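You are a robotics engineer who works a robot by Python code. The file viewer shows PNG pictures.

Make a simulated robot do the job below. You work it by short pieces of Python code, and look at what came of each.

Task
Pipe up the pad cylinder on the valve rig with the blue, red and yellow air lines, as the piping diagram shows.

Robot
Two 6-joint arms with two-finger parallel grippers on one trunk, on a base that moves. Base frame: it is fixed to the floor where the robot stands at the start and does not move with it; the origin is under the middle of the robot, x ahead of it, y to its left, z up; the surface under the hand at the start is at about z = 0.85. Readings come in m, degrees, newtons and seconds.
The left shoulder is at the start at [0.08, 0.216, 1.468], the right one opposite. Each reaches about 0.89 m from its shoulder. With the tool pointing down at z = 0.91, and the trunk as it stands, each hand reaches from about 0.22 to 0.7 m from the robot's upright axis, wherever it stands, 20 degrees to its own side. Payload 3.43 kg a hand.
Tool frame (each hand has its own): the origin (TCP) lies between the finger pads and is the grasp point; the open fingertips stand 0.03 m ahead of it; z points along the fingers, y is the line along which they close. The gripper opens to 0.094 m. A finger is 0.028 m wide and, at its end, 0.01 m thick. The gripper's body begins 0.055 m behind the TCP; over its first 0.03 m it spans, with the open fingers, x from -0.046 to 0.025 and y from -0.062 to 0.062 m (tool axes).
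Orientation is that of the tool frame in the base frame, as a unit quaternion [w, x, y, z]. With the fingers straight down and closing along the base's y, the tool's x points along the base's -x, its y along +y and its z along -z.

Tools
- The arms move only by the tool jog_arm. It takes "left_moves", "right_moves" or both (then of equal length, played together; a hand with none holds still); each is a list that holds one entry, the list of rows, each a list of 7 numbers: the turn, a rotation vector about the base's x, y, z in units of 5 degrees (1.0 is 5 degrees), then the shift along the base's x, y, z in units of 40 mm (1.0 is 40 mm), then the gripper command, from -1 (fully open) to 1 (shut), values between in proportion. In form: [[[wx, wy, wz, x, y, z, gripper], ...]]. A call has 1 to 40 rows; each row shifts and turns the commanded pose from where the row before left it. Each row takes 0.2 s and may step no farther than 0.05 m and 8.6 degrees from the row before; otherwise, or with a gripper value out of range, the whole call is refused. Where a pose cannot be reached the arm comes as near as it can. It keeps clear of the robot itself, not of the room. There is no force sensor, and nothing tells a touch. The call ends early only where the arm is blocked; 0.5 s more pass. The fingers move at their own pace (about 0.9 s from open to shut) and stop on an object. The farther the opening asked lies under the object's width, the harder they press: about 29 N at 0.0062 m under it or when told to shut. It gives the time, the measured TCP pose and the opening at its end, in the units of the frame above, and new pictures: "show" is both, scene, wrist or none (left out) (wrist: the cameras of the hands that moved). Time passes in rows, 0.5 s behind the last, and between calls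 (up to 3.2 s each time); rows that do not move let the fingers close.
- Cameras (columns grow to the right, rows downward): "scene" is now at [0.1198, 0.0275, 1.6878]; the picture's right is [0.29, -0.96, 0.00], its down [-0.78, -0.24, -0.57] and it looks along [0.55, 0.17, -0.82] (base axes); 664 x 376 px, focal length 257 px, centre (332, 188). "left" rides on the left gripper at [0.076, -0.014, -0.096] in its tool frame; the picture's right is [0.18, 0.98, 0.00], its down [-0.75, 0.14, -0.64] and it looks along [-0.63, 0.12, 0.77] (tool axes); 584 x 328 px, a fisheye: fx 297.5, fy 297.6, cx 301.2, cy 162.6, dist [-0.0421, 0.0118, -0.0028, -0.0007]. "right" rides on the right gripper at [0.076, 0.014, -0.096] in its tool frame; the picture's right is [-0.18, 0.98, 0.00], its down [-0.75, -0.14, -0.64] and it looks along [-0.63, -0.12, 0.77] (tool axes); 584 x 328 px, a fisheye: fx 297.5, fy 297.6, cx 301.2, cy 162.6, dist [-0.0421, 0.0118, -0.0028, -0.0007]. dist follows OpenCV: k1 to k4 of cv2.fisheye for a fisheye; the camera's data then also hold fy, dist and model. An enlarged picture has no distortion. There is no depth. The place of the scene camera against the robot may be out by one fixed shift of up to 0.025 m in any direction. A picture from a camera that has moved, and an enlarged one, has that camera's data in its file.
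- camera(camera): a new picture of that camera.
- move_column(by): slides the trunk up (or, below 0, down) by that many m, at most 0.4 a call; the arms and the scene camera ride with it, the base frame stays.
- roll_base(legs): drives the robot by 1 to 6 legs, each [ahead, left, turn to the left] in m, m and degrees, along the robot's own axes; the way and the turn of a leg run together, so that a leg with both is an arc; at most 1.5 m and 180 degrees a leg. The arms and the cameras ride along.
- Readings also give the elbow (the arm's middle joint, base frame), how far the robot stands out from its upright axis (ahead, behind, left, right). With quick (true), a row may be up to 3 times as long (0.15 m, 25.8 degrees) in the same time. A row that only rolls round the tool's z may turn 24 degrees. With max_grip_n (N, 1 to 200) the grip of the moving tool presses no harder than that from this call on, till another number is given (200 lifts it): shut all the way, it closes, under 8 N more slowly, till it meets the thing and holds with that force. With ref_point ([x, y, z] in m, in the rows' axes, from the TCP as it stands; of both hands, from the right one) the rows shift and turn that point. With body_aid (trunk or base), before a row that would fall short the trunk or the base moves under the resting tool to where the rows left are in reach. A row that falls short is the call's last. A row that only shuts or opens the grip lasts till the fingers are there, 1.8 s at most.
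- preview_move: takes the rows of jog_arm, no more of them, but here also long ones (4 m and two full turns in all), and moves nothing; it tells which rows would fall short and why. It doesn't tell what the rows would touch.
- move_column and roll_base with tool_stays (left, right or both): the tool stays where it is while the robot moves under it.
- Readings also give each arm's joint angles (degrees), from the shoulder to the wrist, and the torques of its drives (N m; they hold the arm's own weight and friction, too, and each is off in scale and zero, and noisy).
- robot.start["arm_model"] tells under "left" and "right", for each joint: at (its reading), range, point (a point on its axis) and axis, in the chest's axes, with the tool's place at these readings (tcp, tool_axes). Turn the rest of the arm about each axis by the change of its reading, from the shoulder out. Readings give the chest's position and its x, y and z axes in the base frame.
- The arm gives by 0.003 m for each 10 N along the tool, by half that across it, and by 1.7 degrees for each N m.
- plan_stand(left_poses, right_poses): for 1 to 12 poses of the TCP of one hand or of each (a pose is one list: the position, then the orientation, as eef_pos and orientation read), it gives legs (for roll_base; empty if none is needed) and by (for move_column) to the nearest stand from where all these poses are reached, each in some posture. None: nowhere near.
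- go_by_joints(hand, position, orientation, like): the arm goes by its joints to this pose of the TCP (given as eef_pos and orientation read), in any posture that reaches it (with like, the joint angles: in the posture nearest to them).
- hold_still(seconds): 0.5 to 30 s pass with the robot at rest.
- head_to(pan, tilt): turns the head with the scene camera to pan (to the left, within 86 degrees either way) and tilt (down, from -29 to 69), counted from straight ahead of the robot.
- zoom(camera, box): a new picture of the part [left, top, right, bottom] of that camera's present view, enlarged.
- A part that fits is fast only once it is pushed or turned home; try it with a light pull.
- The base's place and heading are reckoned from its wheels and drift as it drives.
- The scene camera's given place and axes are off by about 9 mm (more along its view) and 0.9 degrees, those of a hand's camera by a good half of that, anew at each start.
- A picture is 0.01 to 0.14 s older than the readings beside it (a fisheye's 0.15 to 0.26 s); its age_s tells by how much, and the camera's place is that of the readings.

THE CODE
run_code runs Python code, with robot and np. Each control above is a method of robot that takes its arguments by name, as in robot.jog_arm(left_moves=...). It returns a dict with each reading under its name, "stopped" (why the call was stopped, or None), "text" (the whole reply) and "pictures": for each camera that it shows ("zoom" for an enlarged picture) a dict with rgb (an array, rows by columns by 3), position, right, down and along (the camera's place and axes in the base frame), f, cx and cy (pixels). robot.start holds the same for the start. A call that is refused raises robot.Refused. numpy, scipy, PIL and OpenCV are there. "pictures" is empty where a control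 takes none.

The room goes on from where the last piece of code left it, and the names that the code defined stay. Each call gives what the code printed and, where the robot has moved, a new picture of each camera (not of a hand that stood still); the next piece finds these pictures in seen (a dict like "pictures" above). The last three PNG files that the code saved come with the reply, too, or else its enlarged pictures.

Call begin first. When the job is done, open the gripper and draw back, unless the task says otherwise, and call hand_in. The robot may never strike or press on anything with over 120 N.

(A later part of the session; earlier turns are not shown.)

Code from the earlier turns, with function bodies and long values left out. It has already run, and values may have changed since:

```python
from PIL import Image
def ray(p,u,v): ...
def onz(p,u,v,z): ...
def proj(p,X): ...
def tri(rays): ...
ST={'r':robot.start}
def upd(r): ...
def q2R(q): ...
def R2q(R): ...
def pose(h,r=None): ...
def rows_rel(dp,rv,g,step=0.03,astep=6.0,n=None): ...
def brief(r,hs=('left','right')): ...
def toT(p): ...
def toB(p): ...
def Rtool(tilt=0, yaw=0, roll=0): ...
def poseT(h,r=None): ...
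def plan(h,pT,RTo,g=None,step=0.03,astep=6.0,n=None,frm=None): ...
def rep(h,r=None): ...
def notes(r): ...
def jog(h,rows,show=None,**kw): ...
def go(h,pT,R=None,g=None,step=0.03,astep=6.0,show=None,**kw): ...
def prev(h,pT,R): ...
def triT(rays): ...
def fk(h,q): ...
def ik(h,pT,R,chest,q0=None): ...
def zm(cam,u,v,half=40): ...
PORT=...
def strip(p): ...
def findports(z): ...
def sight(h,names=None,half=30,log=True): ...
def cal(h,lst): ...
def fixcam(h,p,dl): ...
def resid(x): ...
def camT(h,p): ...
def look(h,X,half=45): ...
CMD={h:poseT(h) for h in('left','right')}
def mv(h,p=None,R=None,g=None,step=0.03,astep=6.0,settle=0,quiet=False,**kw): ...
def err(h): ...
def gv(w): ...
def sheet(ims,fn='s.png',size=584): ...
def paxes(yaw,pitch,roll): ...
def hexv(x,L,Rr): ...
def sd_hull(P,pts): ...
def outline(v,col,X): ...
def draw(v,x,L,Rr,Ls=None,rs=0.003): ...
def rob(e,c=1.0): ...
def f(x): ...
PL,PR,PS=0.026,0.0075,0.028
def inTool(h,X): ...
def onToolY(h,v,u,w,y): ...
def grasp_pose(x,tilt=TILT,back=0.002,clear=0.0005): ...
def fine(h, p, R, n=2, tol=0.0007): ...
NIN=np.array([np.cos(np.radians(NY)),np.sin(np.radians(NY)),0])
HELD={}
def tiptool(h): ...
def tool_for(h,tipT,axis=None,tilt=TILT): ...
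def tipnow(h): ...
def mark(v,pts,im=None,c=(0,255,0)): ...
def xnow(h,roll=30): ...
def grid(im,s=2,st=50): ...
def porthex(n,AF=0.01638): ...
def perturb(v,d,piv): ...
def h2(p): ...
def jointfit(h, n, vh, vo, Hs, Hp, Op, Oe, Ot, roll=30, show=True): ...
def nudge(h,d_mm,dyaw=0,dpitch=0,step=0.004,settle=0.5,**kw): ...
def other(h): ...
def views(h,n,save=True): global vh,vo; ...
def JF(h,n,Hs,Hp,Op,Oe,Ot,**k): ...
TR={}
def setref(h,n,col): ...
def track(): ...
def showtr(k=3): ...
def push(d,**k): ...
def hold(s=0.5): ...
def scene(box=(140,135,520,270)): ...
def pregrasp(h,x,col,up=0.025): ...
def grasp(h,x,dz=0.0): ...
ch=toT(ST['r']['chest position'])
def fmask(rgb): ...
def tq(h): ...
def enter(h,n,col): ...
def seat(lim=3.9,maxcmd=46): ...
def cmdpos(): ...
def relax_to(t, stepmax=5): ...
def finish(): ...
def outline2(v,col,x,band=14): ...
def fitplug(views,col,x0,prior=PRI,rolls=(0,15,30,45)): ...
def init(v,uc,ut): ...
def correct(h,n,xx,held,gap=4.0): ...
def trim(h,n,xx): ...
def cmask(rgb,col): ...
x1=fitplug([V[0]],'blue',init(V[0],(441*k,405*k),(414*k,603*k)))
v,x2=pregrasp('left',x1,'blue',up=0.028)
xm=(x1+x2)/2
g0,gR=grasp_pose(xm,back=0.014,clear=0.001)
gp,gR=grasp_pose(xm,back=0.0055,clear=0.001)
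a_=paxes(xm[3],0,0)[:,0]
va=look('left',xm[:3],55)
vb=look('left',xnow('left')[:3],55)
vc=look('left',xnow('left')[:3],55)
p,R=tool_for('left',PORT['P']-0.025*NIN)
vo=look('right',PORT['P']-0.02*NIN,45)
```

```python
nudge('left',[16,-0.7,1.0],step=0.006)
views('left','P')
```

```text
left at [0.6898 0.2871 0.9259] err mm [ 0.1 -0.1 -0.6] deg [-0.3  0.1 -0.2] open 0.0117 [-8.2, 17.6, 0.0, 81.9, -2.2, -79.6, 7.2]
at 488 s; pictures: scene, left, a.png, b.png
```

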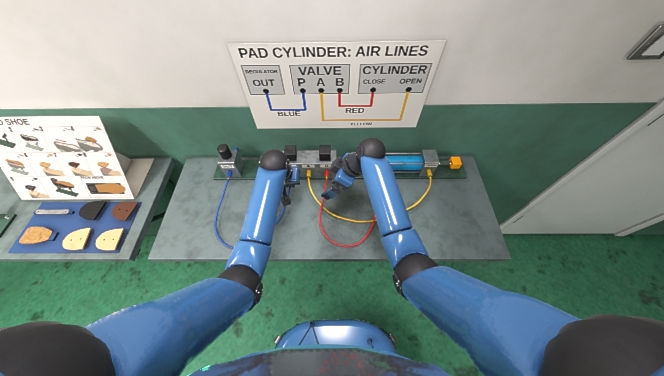

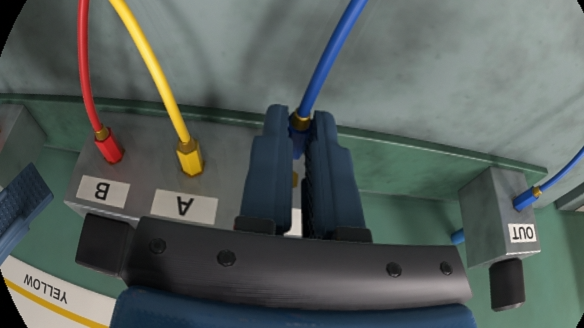

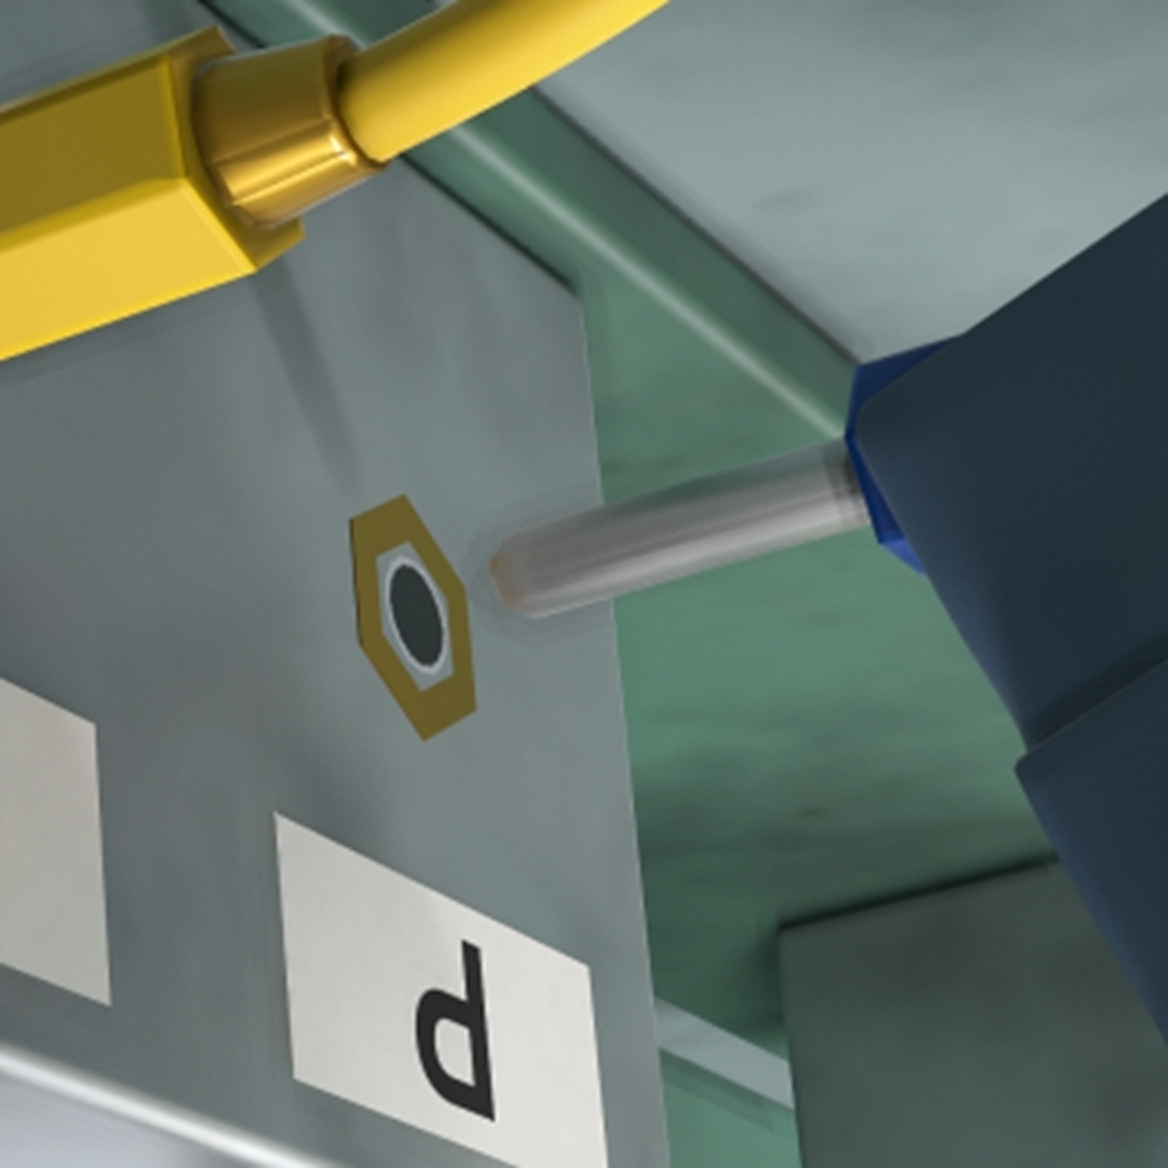

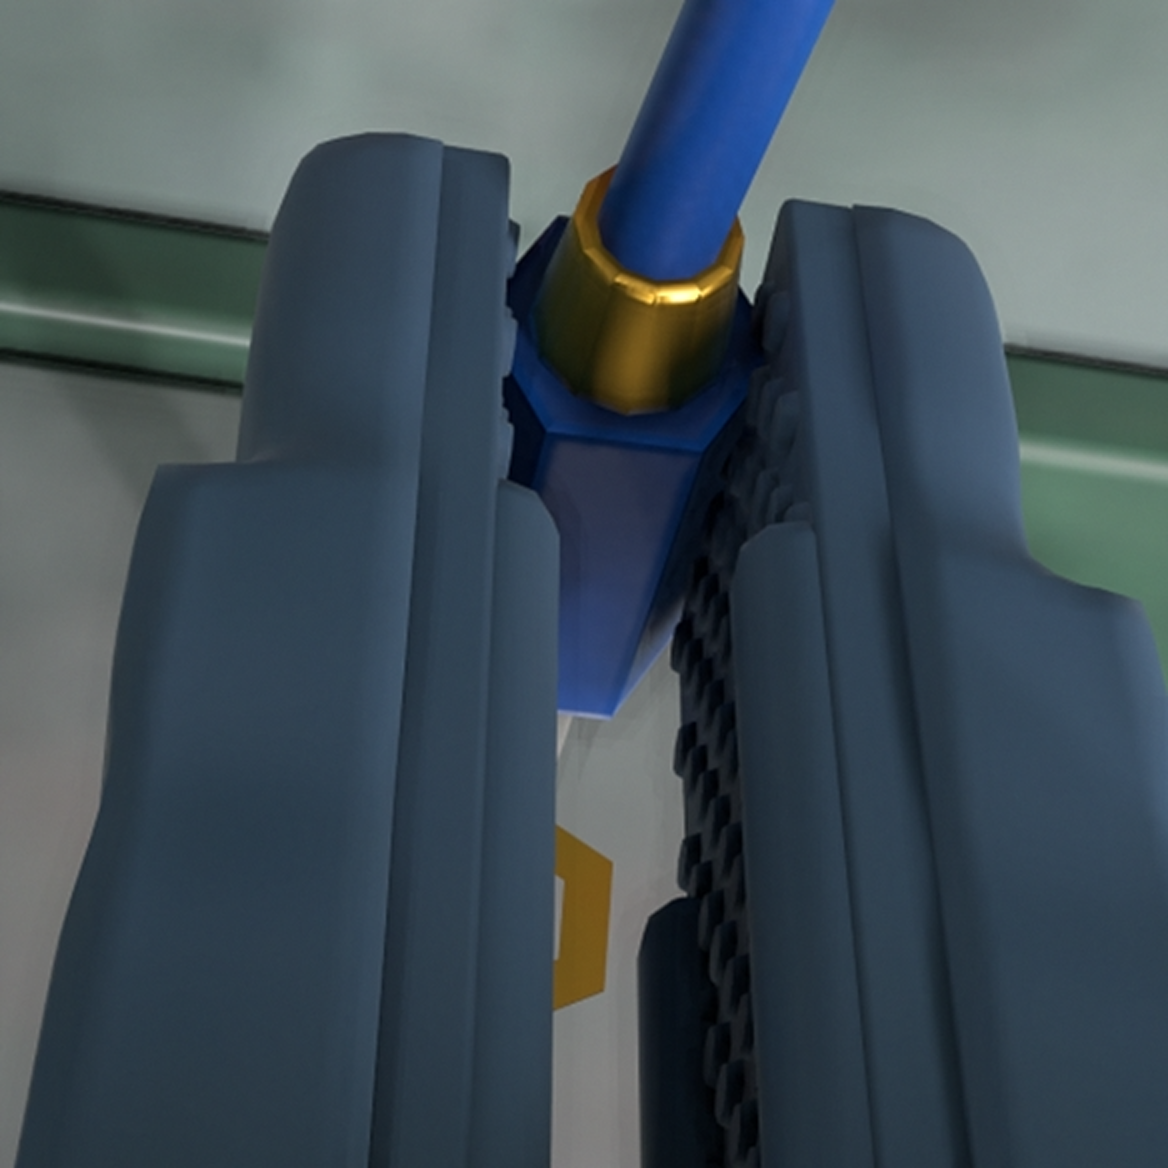

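```python
xx,held=JF('left','P',{1:(701,450),2:(549,432),4:(560,215),7:(610,717)},{5:(612,862),0:(604,990)},(416,615),[(845,438),(602,506),(870,522),(610,599)],(520,573),roll=0,show=True)
correct('left','P',xx,held)
views('left','P')
```

```text
cost 3.9 tip-port mm [-9.67 -1.72  0.19] yaw,pitch,roll [-0.41  0.1  -1.2 ] dims [25.6671  7.4127  3.0494]
 holder corr [ 0.0007  0.0012  0.0001  0.008  -0.0151  0.0643] obs corr [ 0.0003  0.0001  0.0006  0.0677 -0.0808 -0.0063]
 held (array([-0.0044, -0.0017,  0.0296]), array([-0.941 , -0.0056,  0.3384]))
left at [0.6973 0.2892 0.926 ] err mm [ 1.9  0.6 -0.4] deg [-0.4  0.  -0. ] open 0.0117 [-7.9, 18.7, 0.0, 80.3, -2.3, -79.1, 7.5]
at 489 s; pictures: scene, left, s.png, a.png, b.png
```

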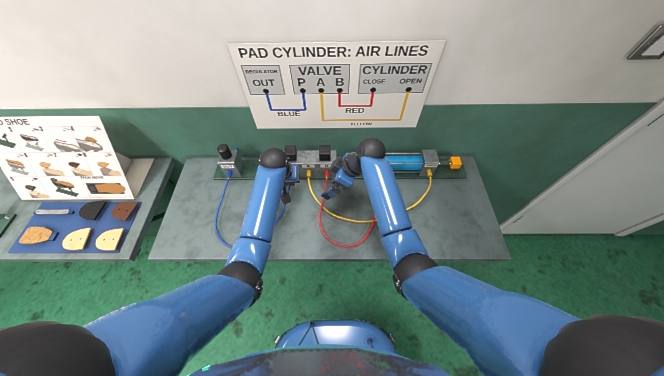

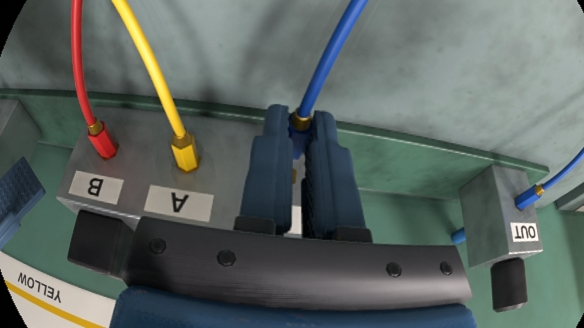

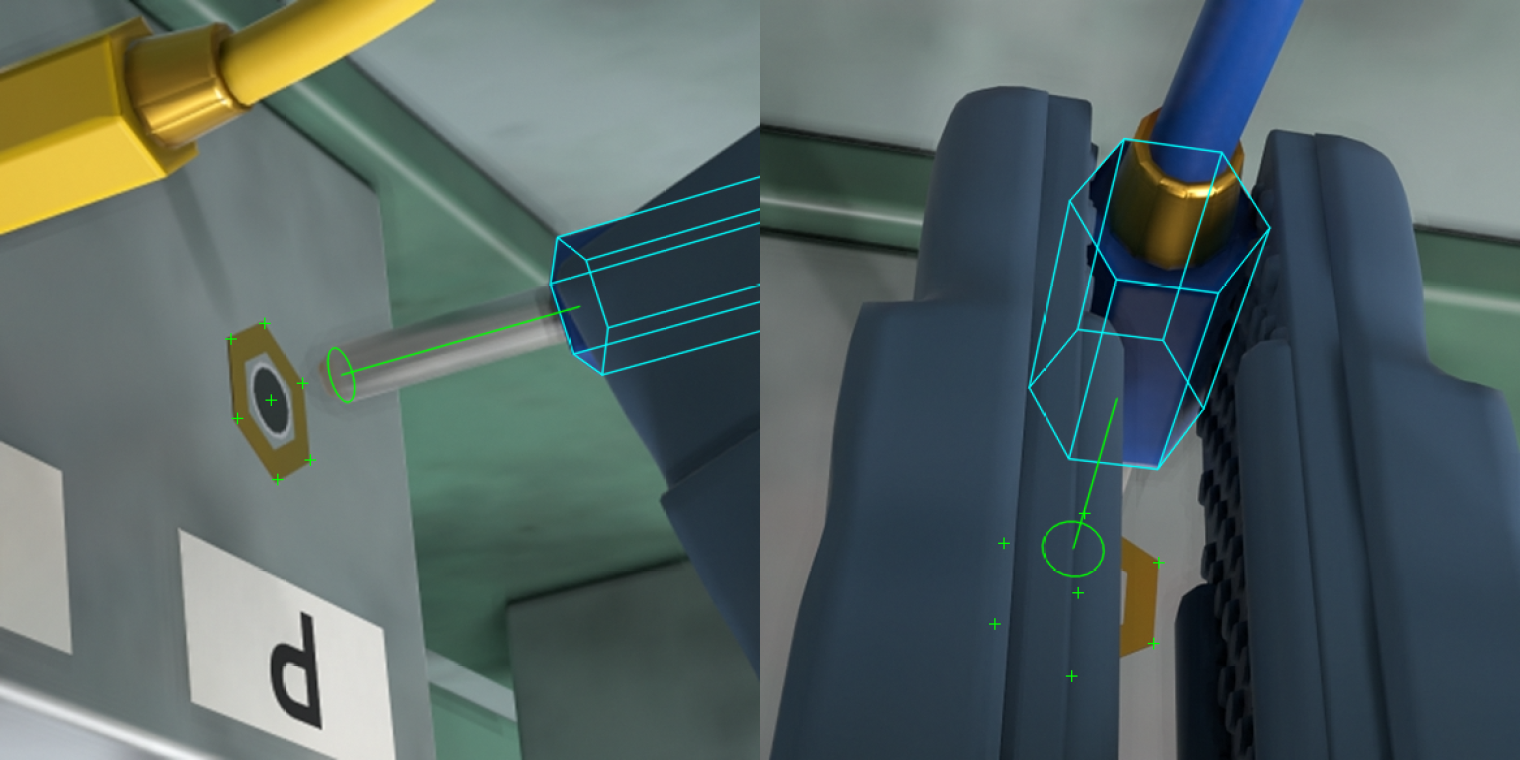

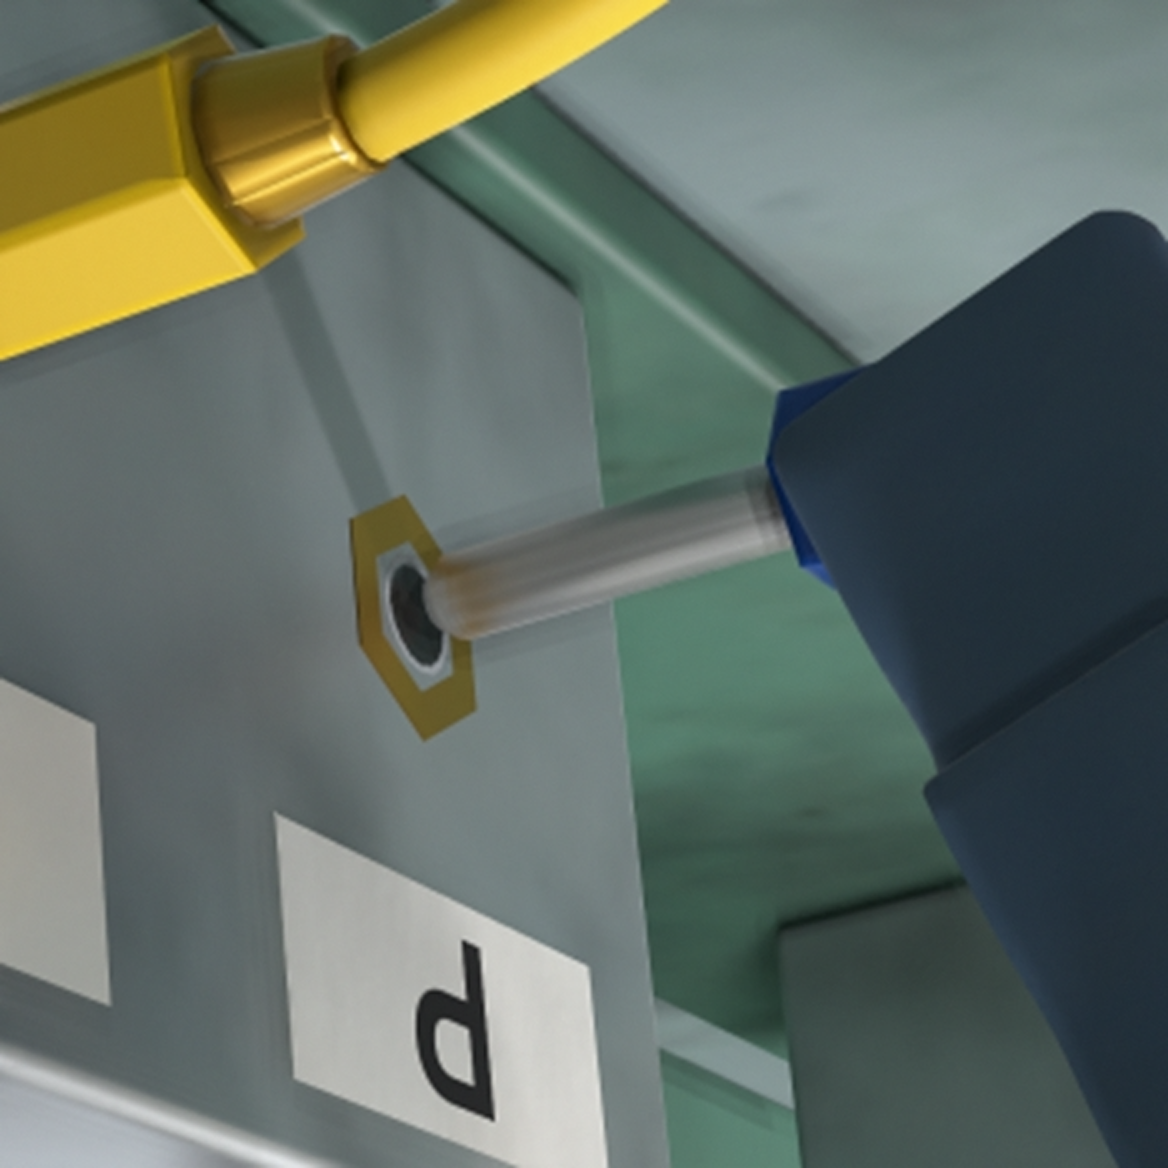

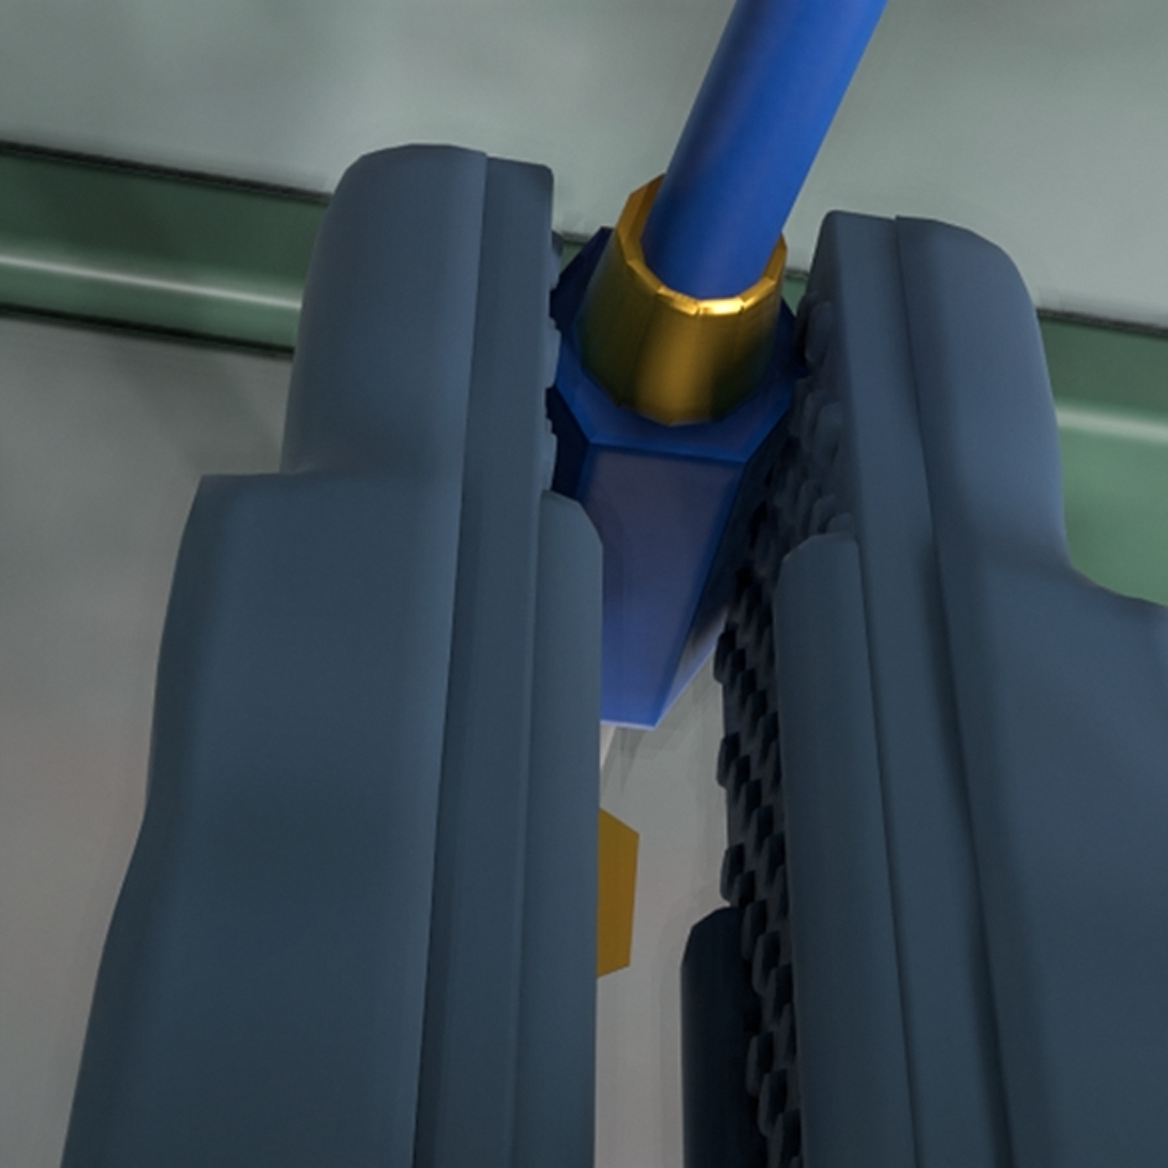

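```python
xx,held=JF('left','P',{1:(744,461),2:(592,443),4:(603,226),7:(653,728)},{5:(638,834),0:(630,965)},(416,615),[(766,465),(445,556),(790,548),(470,640)],(456,598),roll=0,show=False)
trim('left','P',xx)
ok=enter('left','P','blue');a=TR['ims'][-1]
if ok: seat(lim=3.2)
TR['ims']=[a]+TR['ims'][-2:];showtr()
```

```text
cost 2.6 tip-port mm [-3.44  0.27 -0.51] yaw,pitch,roll [-0.1  -0.08 -1.3 ] dims [25.701   7.4092  3.0207]
 holder corr [ 0.0008  0.0002 -0.0002  0.0136  0.0083  0.0032] obs corr [ 0.0003  0.0001  0.0006  0.0615 -0.1039  0.0089]
 held (array([-0.003 , -0.0012,  0.0295]), array([-0.94  , -0.0072,  0.3412]))
cmd 0.0 finger 0.0 lag 0.0 | sleeve px 0 | open 0.0117 [-0.23, 19.11, 0.66, 8.65, -0.16, 0.17, -0.09]
cmd 2.5 finger 1.9 lag 0.6 | sleeve px -2 | open 0.0117 [-0.11, 19.38, 0.6, 8.73, -0.15, 0.18, -0.09]
cmd 5.0 finger 5.3 lag -0.3 | sleeve px 0 | open 0.0117 [0.09, 19.16, 0.66, 8.58, -0.22, 0.18, -0.08]
cmd 7.5 finger 8.5 lag -1.0 | sleeve px 0 | open 0.0117 [0.75, 18.71, 0.65, 8.36, -0.47, 0.15, -0.05]
cmd 10.0 finger 10.1 lag -0.1 | sleeve px -2 | open 0.0117 [1.05, 20.17, 0.61, 8.8, -0.64, 0.2, -0.02]
cmd 14.0 finger 13.3 lag 0.7 | sleeve px -1 | open 0.0117 [1.19, 20.98, 0.65, 8.48, -0.7, 0.47, 0.01]
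cmd 18.0 finger 16.8 lag 1.2 | sleeve px -99 | open 0.0117 [1.2, 21.11, 0.64, 8.67, -0.68, 0.49, 0.0]
cmd 22.0 finger 21.0 lag 1.0 | sleeve px -96 | open 0.0117 [0.72, 23.32, 0.61, 8.72, -0.48, 0.87, -0.05]
cmd 26.0 finger 22.6 lag 3.4 | sleeve px -269 | open 0.0117 [0.94, 26.62, 0.62, 10.29, -0.56, 1.62, -0.04]
cmd 30.0 finger 27.4 lag 2.6 | sleeve px -269 | open 0.0117 [0.88, 25.48, 0.66, 10.0, -0.55, 1.41, -0.07]
cmd 32.0 finger 27.9 lag 4.1 | sleeve px -2 | open 0.0117 [1.56, 27.23, 0.61, 10.39, -0.79, 1.62, -0.03]
cmd 34.0 finger 30.8 lag 3.2 | sleeve px -2 | open 0.0117 [1.59, 26.37, 0.65, 9.93, -0.83, 1.48, -0.02]
cmd 36.0 finger 32.5 lag 3.5 | sleeve px -1 | open 0.0117 [1.61, 26.32, 0.64, 9.67, -0.81, 1.47, -0.02]
cmd 38.0 finger 33.3 lag 4.7 | sleeve px -1 | open 0.0117 [1.71, 27.58, 0.62, 10.0, -0.87, 1.73, -0.04]
cmd 40.0 finger 34.1 lag 5.9 | sleeve px -1 | open 0.0117 [1.92, 32.11, 0.65, 11.17, -0.98, 2.67, -0.04]
cmd 42.0 finger 34.6 lag 7.4 | sleeve px 0 | open 0.0117 [2.05, 34.27, 0.58, 12.25, -1.04, 3.3, -0.02]
cmd 44.0 finger 34.9 lag 9.1 | sleeve px 2 | open 0.0117 [1.58, 35.98, 0.66, 12.44, -0.88, 3.83, -0.03]
at 508 s; pictures: scene, right, left, s.png
```

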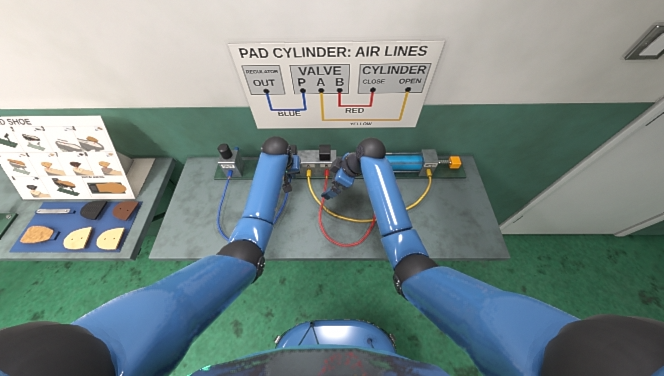

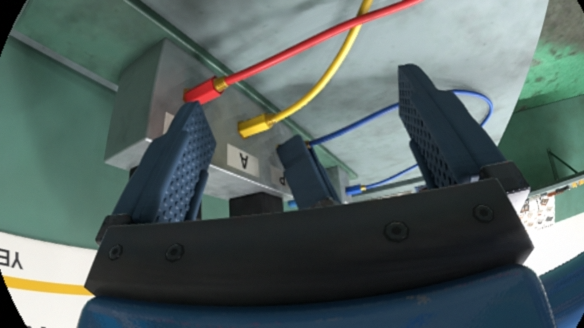

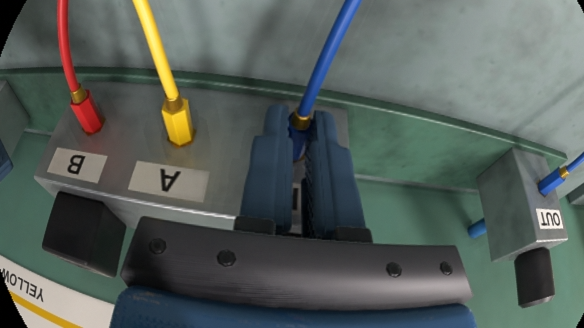

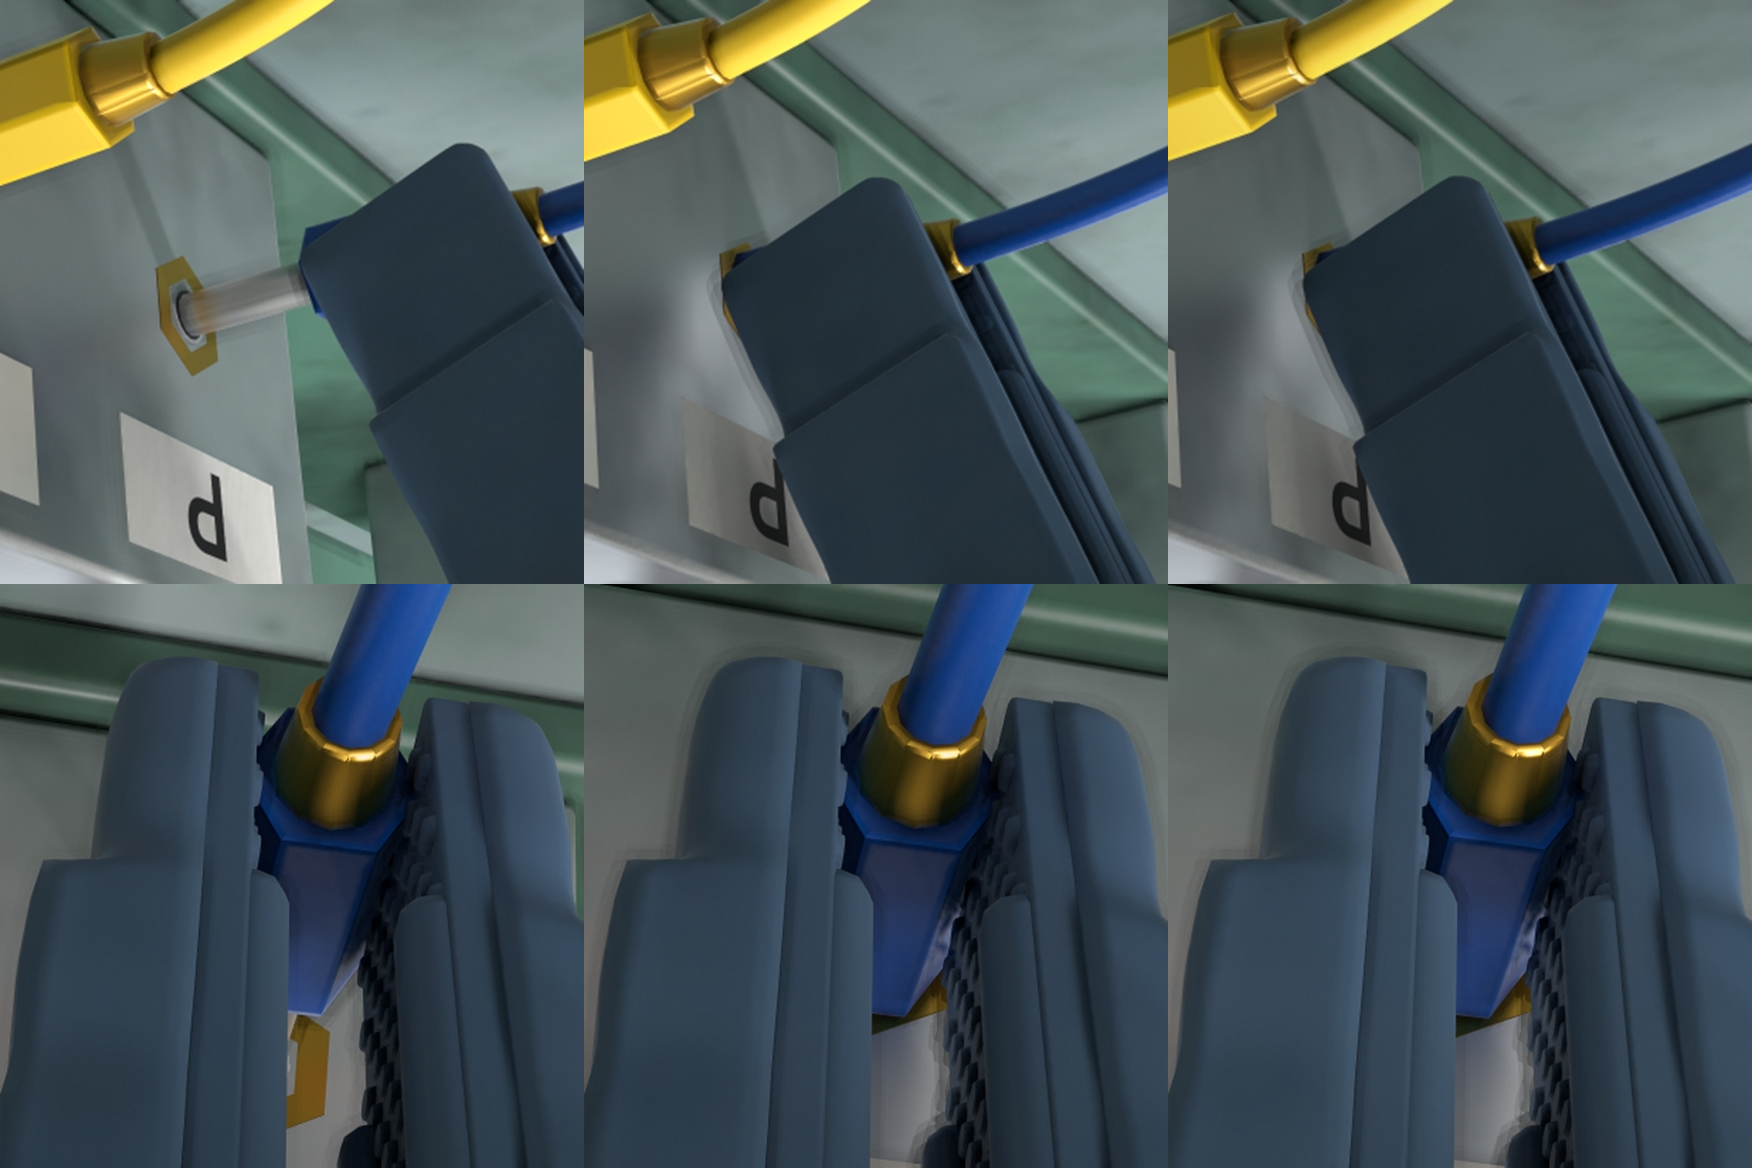

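```python
finish()
```

```text
cmd 39.0 finger 33.3 lag 5.7 | sleeve px 2 | open 0.0117 [1.14, 28.74, 0.66, 11.0, -0.68, 2.22, -0.06]
cmd 34.0 finger 31.7 lag 2.3 | sleeve px 2 | open 0.0117 [1.3, 23.31, 0.69, 9.75, -0.76, 0.76, -0.06]
cmd 30.1 finger 30.9 lag -0.8 | sleeve px 2 | open 0.0117 [1.01, 18.61, 0.7, 8.43, -0.63, -0.36, -0.04]
cmd 29.4 finger 30.7 lag -1.3 | sleeve px 2 | open 0.0117 [0.86, 17.16, 0.61, 8.15, -0.56, -0.69, -0.03]
cmd 34.4 finger 32.1 lag 2.3 | sleeve px 2 | open 0.0117 [1.33, 23.85, 0.65, 9.17, -0.7, 0.67, -0.05]
cmd 39.4 finger 33.8 lag 5.6 | sleeve px 2 | open 0.0117 [1.81, 31.77, 0.62, 11.7, -0.94, 2.51, -0.04]
cmd 34.4 finger 32.3 lag 2.1 | sleeve px 2 | open 0.0117 [0.49, 23.16, 0.72, 9.32, -0.46, 0.95, -0.05]
cmd 32.6 finger 32.2 lag 0.5 | sleeve px 2 | open 0.0117 [0.21, 22.14, 0.66, 9.07, -0.3, 0.58, -0.06]
cmd 31.9 finger 32.3 lag -0.3 | sleeve px 2 | open 0.0117 [0.33, 22.31, 0.7, 8.91, -0.27, 0.57, -0.07]
cmd 31.2 finger 31.6 lag -0.4 | sleeve px 2 | open 0.0117 [0.96, 22.73, 0.69, 9.42, -0.6, 0.39, -0.07]
cmd 31.2 finger 36.8 lag -5.6 | sleeve px -8 | open 0.0298 [-0.13, 21.1, 0.64, 8.51, -0.15, 0.17, -0.1]
left at [0.6877 0.2889 0.9863] err mm [ 1.2  1.  -0.6] deg [ 0.1 -0.1 -0.2] open 0.0298 [-8.3, 18.3, 0.0, 91.6, -2.7, -90.0, 7.1]
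cmd -8.8 finger 51.1 lag -59.9 | sleeve px -261 | open 0.0298 [-0.07, 19.3, 0.66, 8.02, -0.14, 0.18, -0.09]
at 524 s; pictures: scene, right, left, s.png
```

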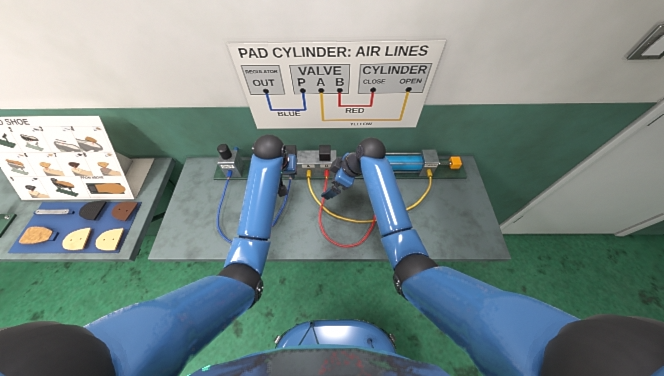

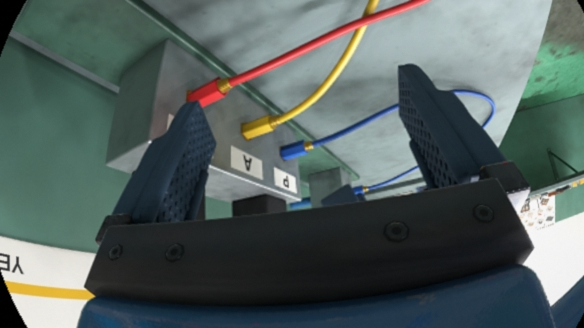

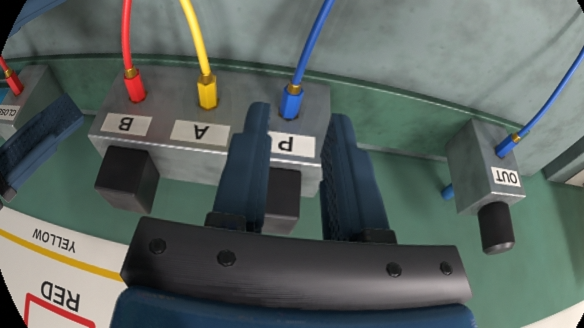

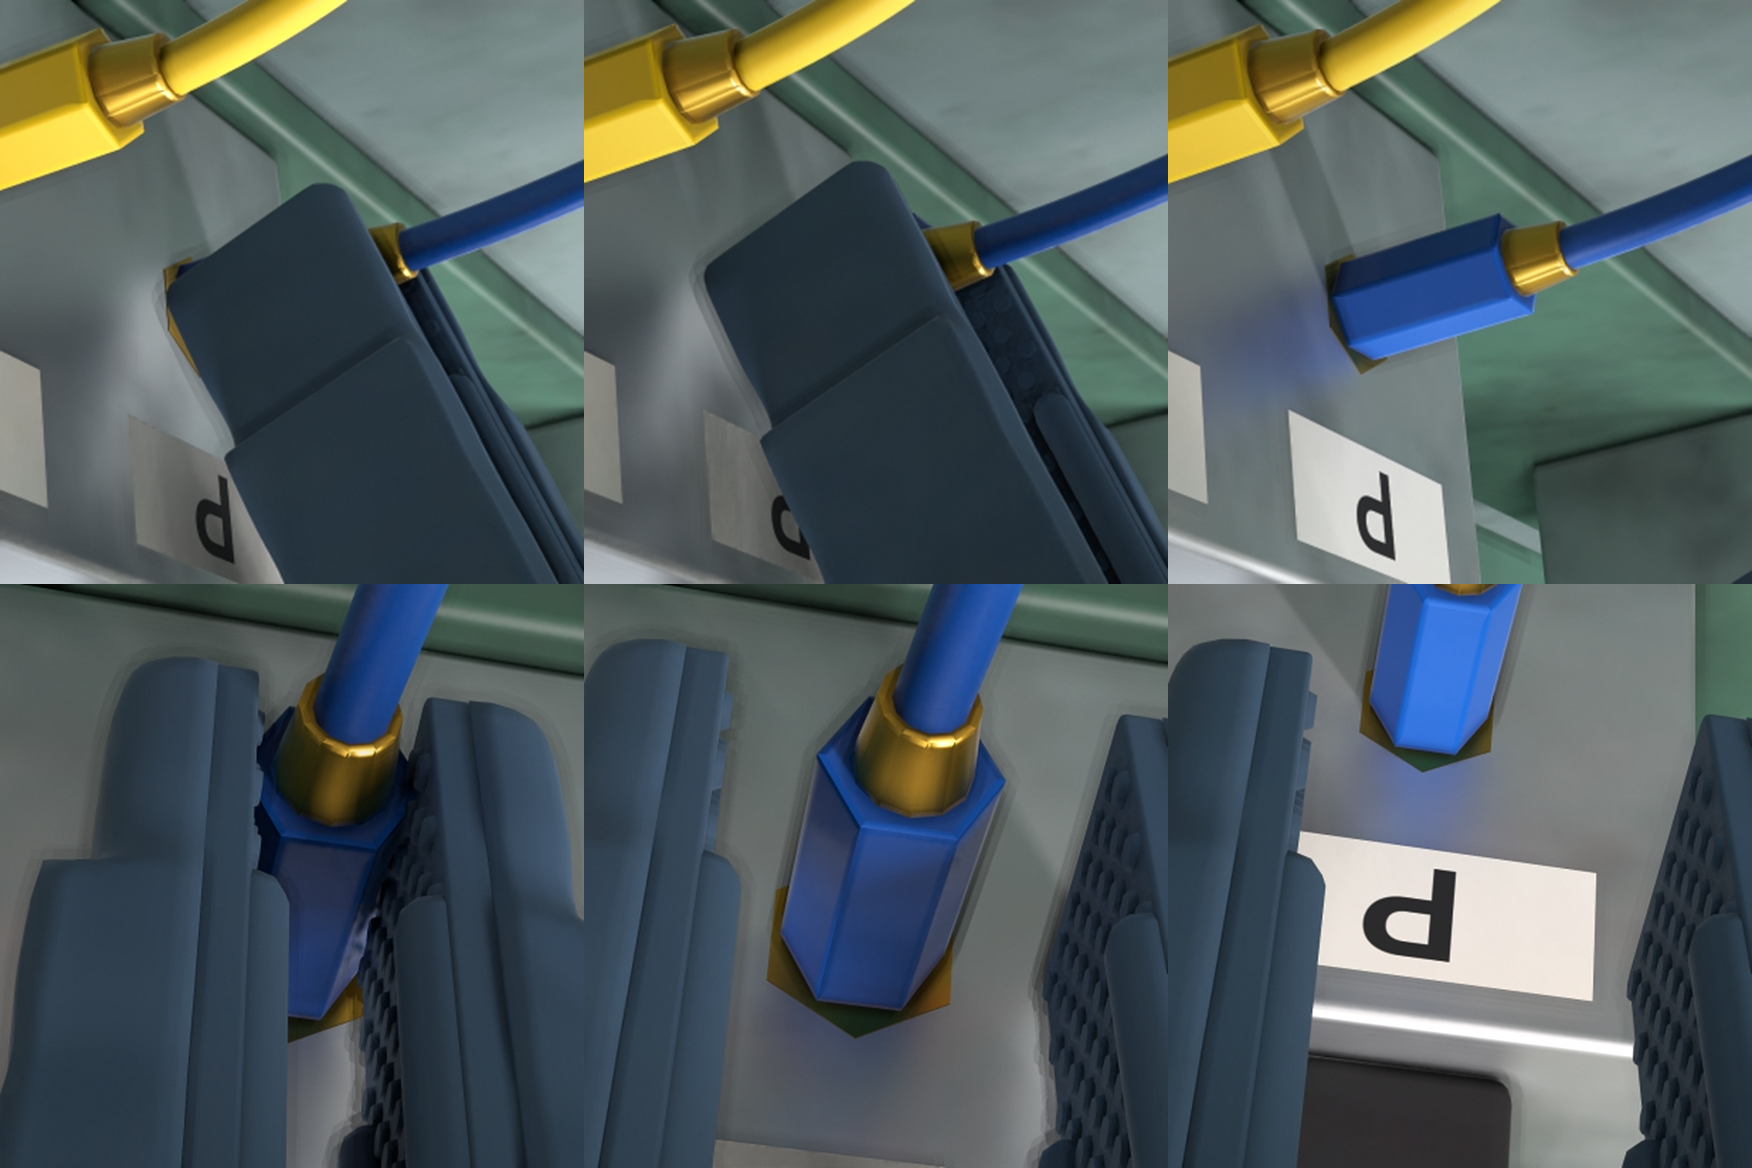

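```python
F={}
mv('left',[0.58,0.55,1.03],Rtool(25,0),g=-1.0,quiet=True)
def side(h,n):
    hold(0.5);F[n]=look(h,PORT[n]-0.012*NIN,32)['rgb'][::-1,::-1]
side('right','P')
mv('right',[0.66,0.355,0.975],Rtool(30,76),quiet=True);side('right','OUT')
mv('right',[0.66,0.065,0.975],Rtool(30,76),quiet=True);side('right','A')
mv('right',[0.66,0.0,0.975],Rtool(30,76),quiet=True);side('right','B')
mv('right',[0.66,-0.17,0.975],Rtool(30,76),quiet=True);side('right','CLOSE')
print(ik('right',np.array([0.65,-0.37,0.975]),Rtool(30,74),ch))
mv('right',[0.65,-0.37,0.975],Rtool(30,74));side('right','OPEN')
Image.fromarray(np.vstack([np.hstack([F[n] for n in('OUT','P','A')]),np.hstack([F[n] for n in('B','CLOSE','OPEN')])])).save('s.png')
```

```text
(array([  40.,   47.,   37.,   27.,  -97., -114.]), 0.0)
right at [ 0.6497 -0.3679  0.9744] err mm [-0.3  2.1 -0.6] deg [-0.1  0.1 -0.1] open 0.0943 [40.4, 47.2, 0.0, 37.7, 27.3, -97.4, -113.6]
at 538 s; pictures: scene, right, left, s.png
```

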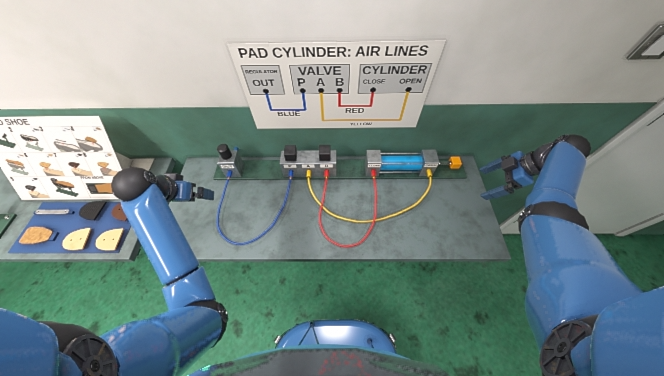

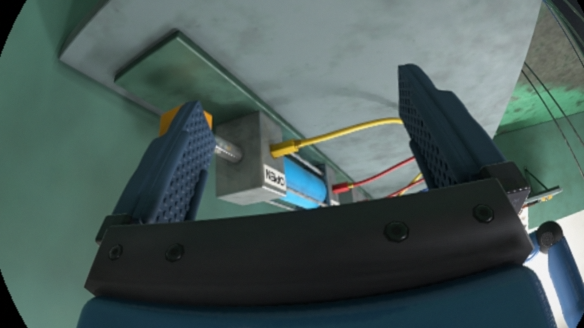

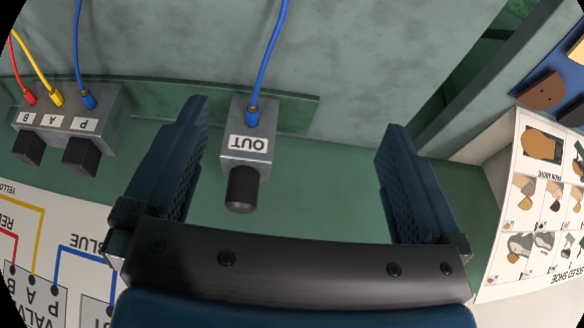

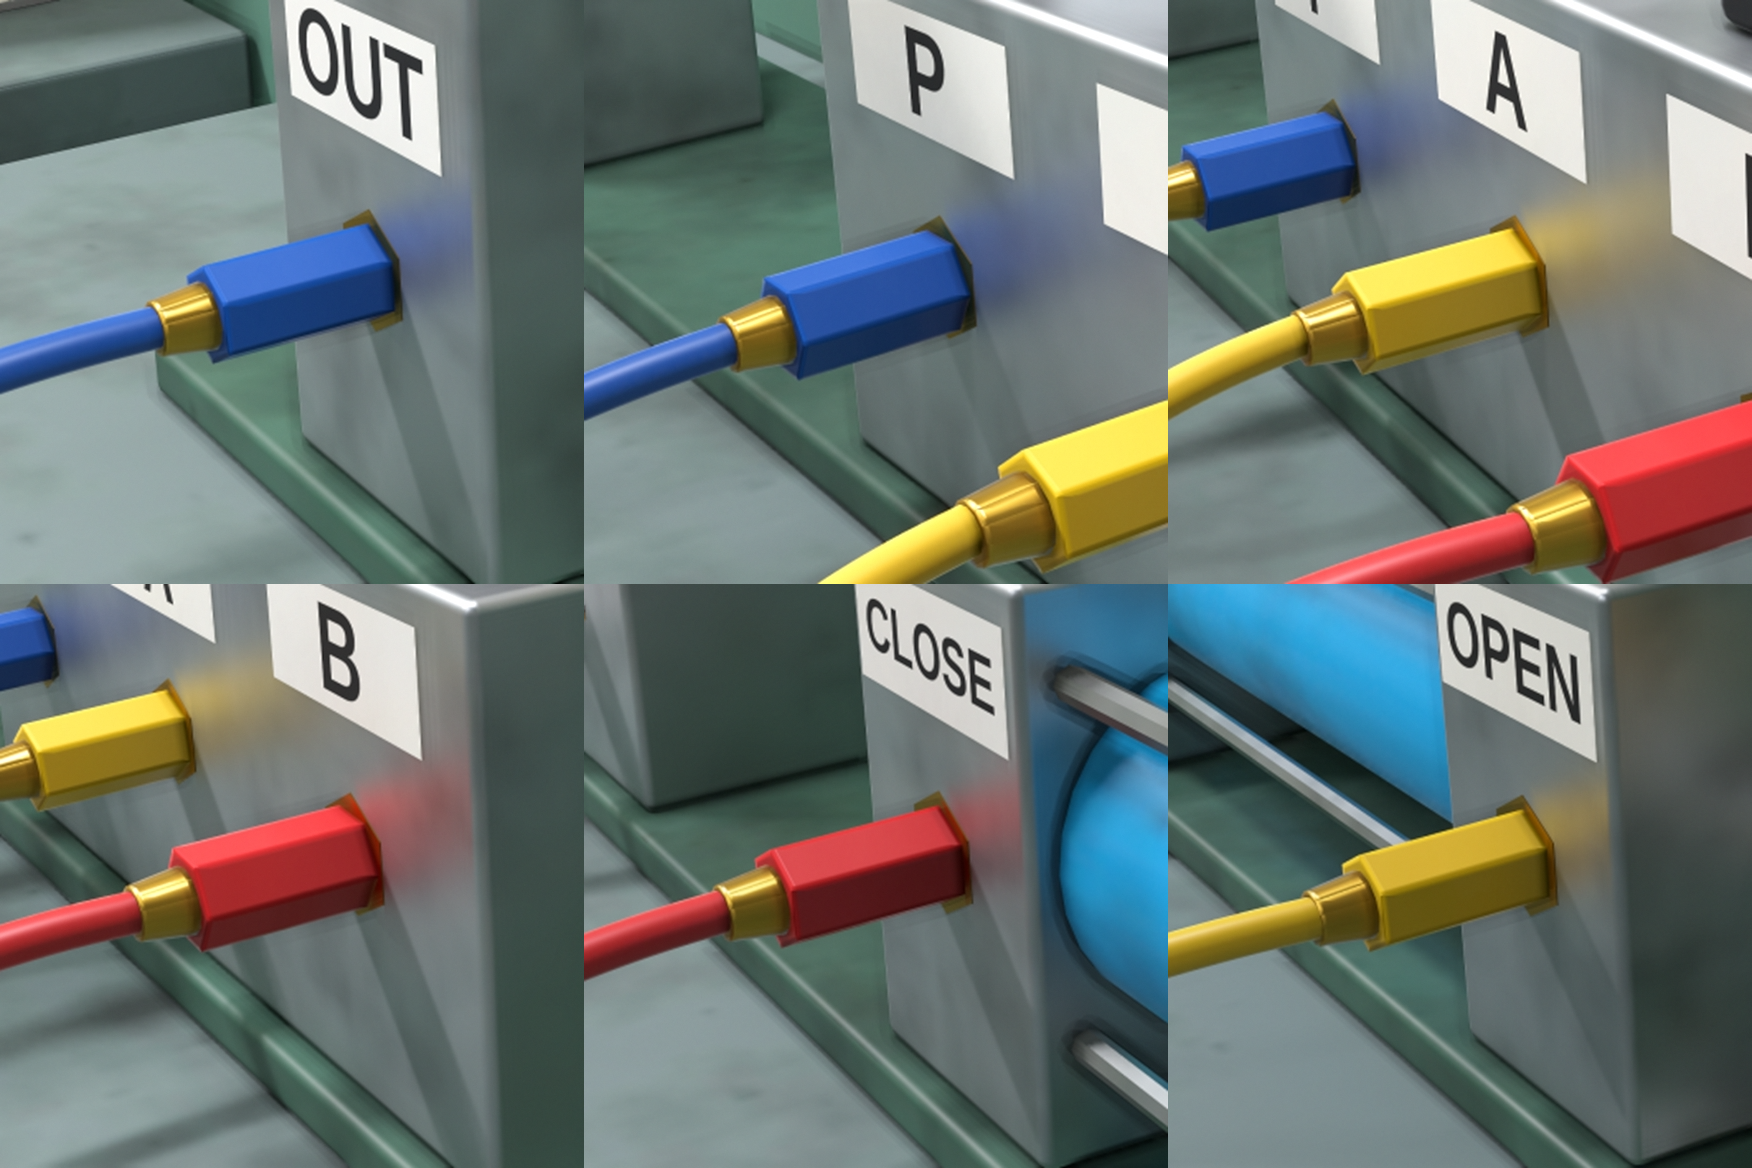

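```python
mv('right',[0.58,-0.28,1.04],Rtool(30,20),quiet=True)
mv('right',[0.50,-0.25,1.07],Rtool(35,0))
mv('left',[0.50,0.58,1.07],Rtool(35,0))
hold(5)
Image.fromarray(scene((180,30,490,270))['rgb']).save('s.png')
print(ST['r']['left_opening'],ST['r']['right_opening'])
```

```text
right at [ 0.5001 -0.2492  1.0708] err mm [0.1 0.8 0.8] deg [-0.1 -0.1 -0.1] open 0.0943 [38.2, -4.9, 0.0, 132.5, 21.0, -98.1, -29.7]
left at [0.5013 0.5814 1.0681] err mm [ 1.3  1.4 -1.9] deg [ 0.  -0.2 -0.2] open 0.0941 [45.4, 0.9, 0.0, 126.0, 24.8, -99.8, -35.6]
0.0941 0.0943
at 548 s; pictures: scene, right, left, s.png
```

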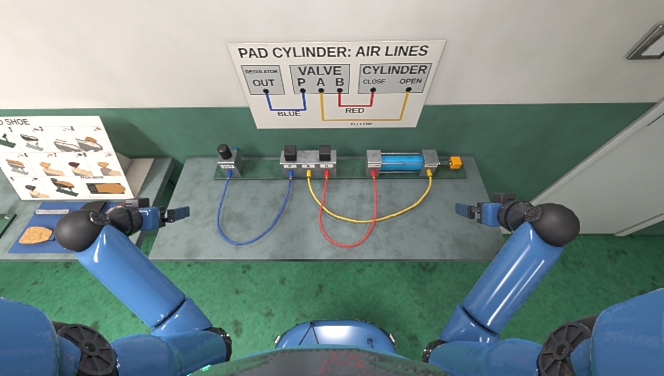

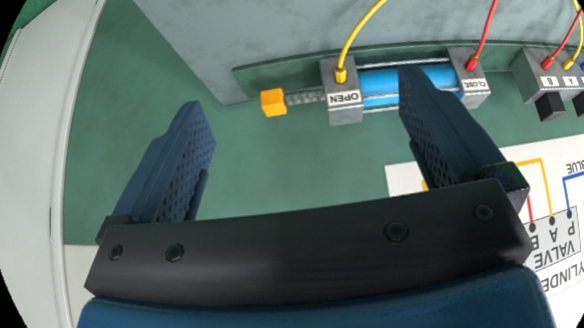

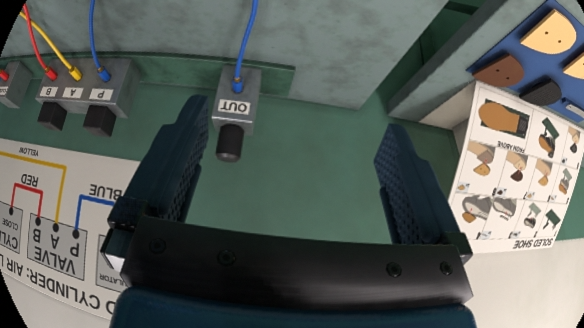

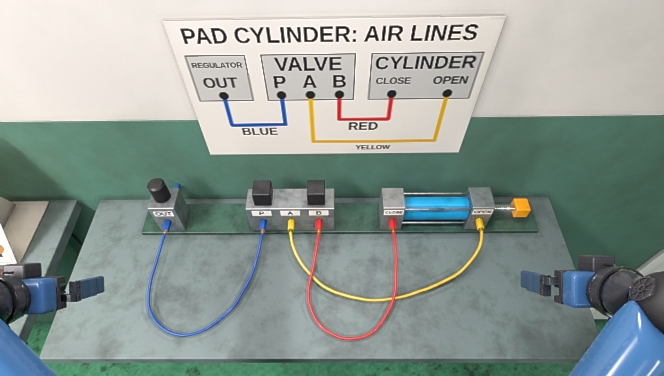

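Request:
hand_in()

```text
Handed in.
```

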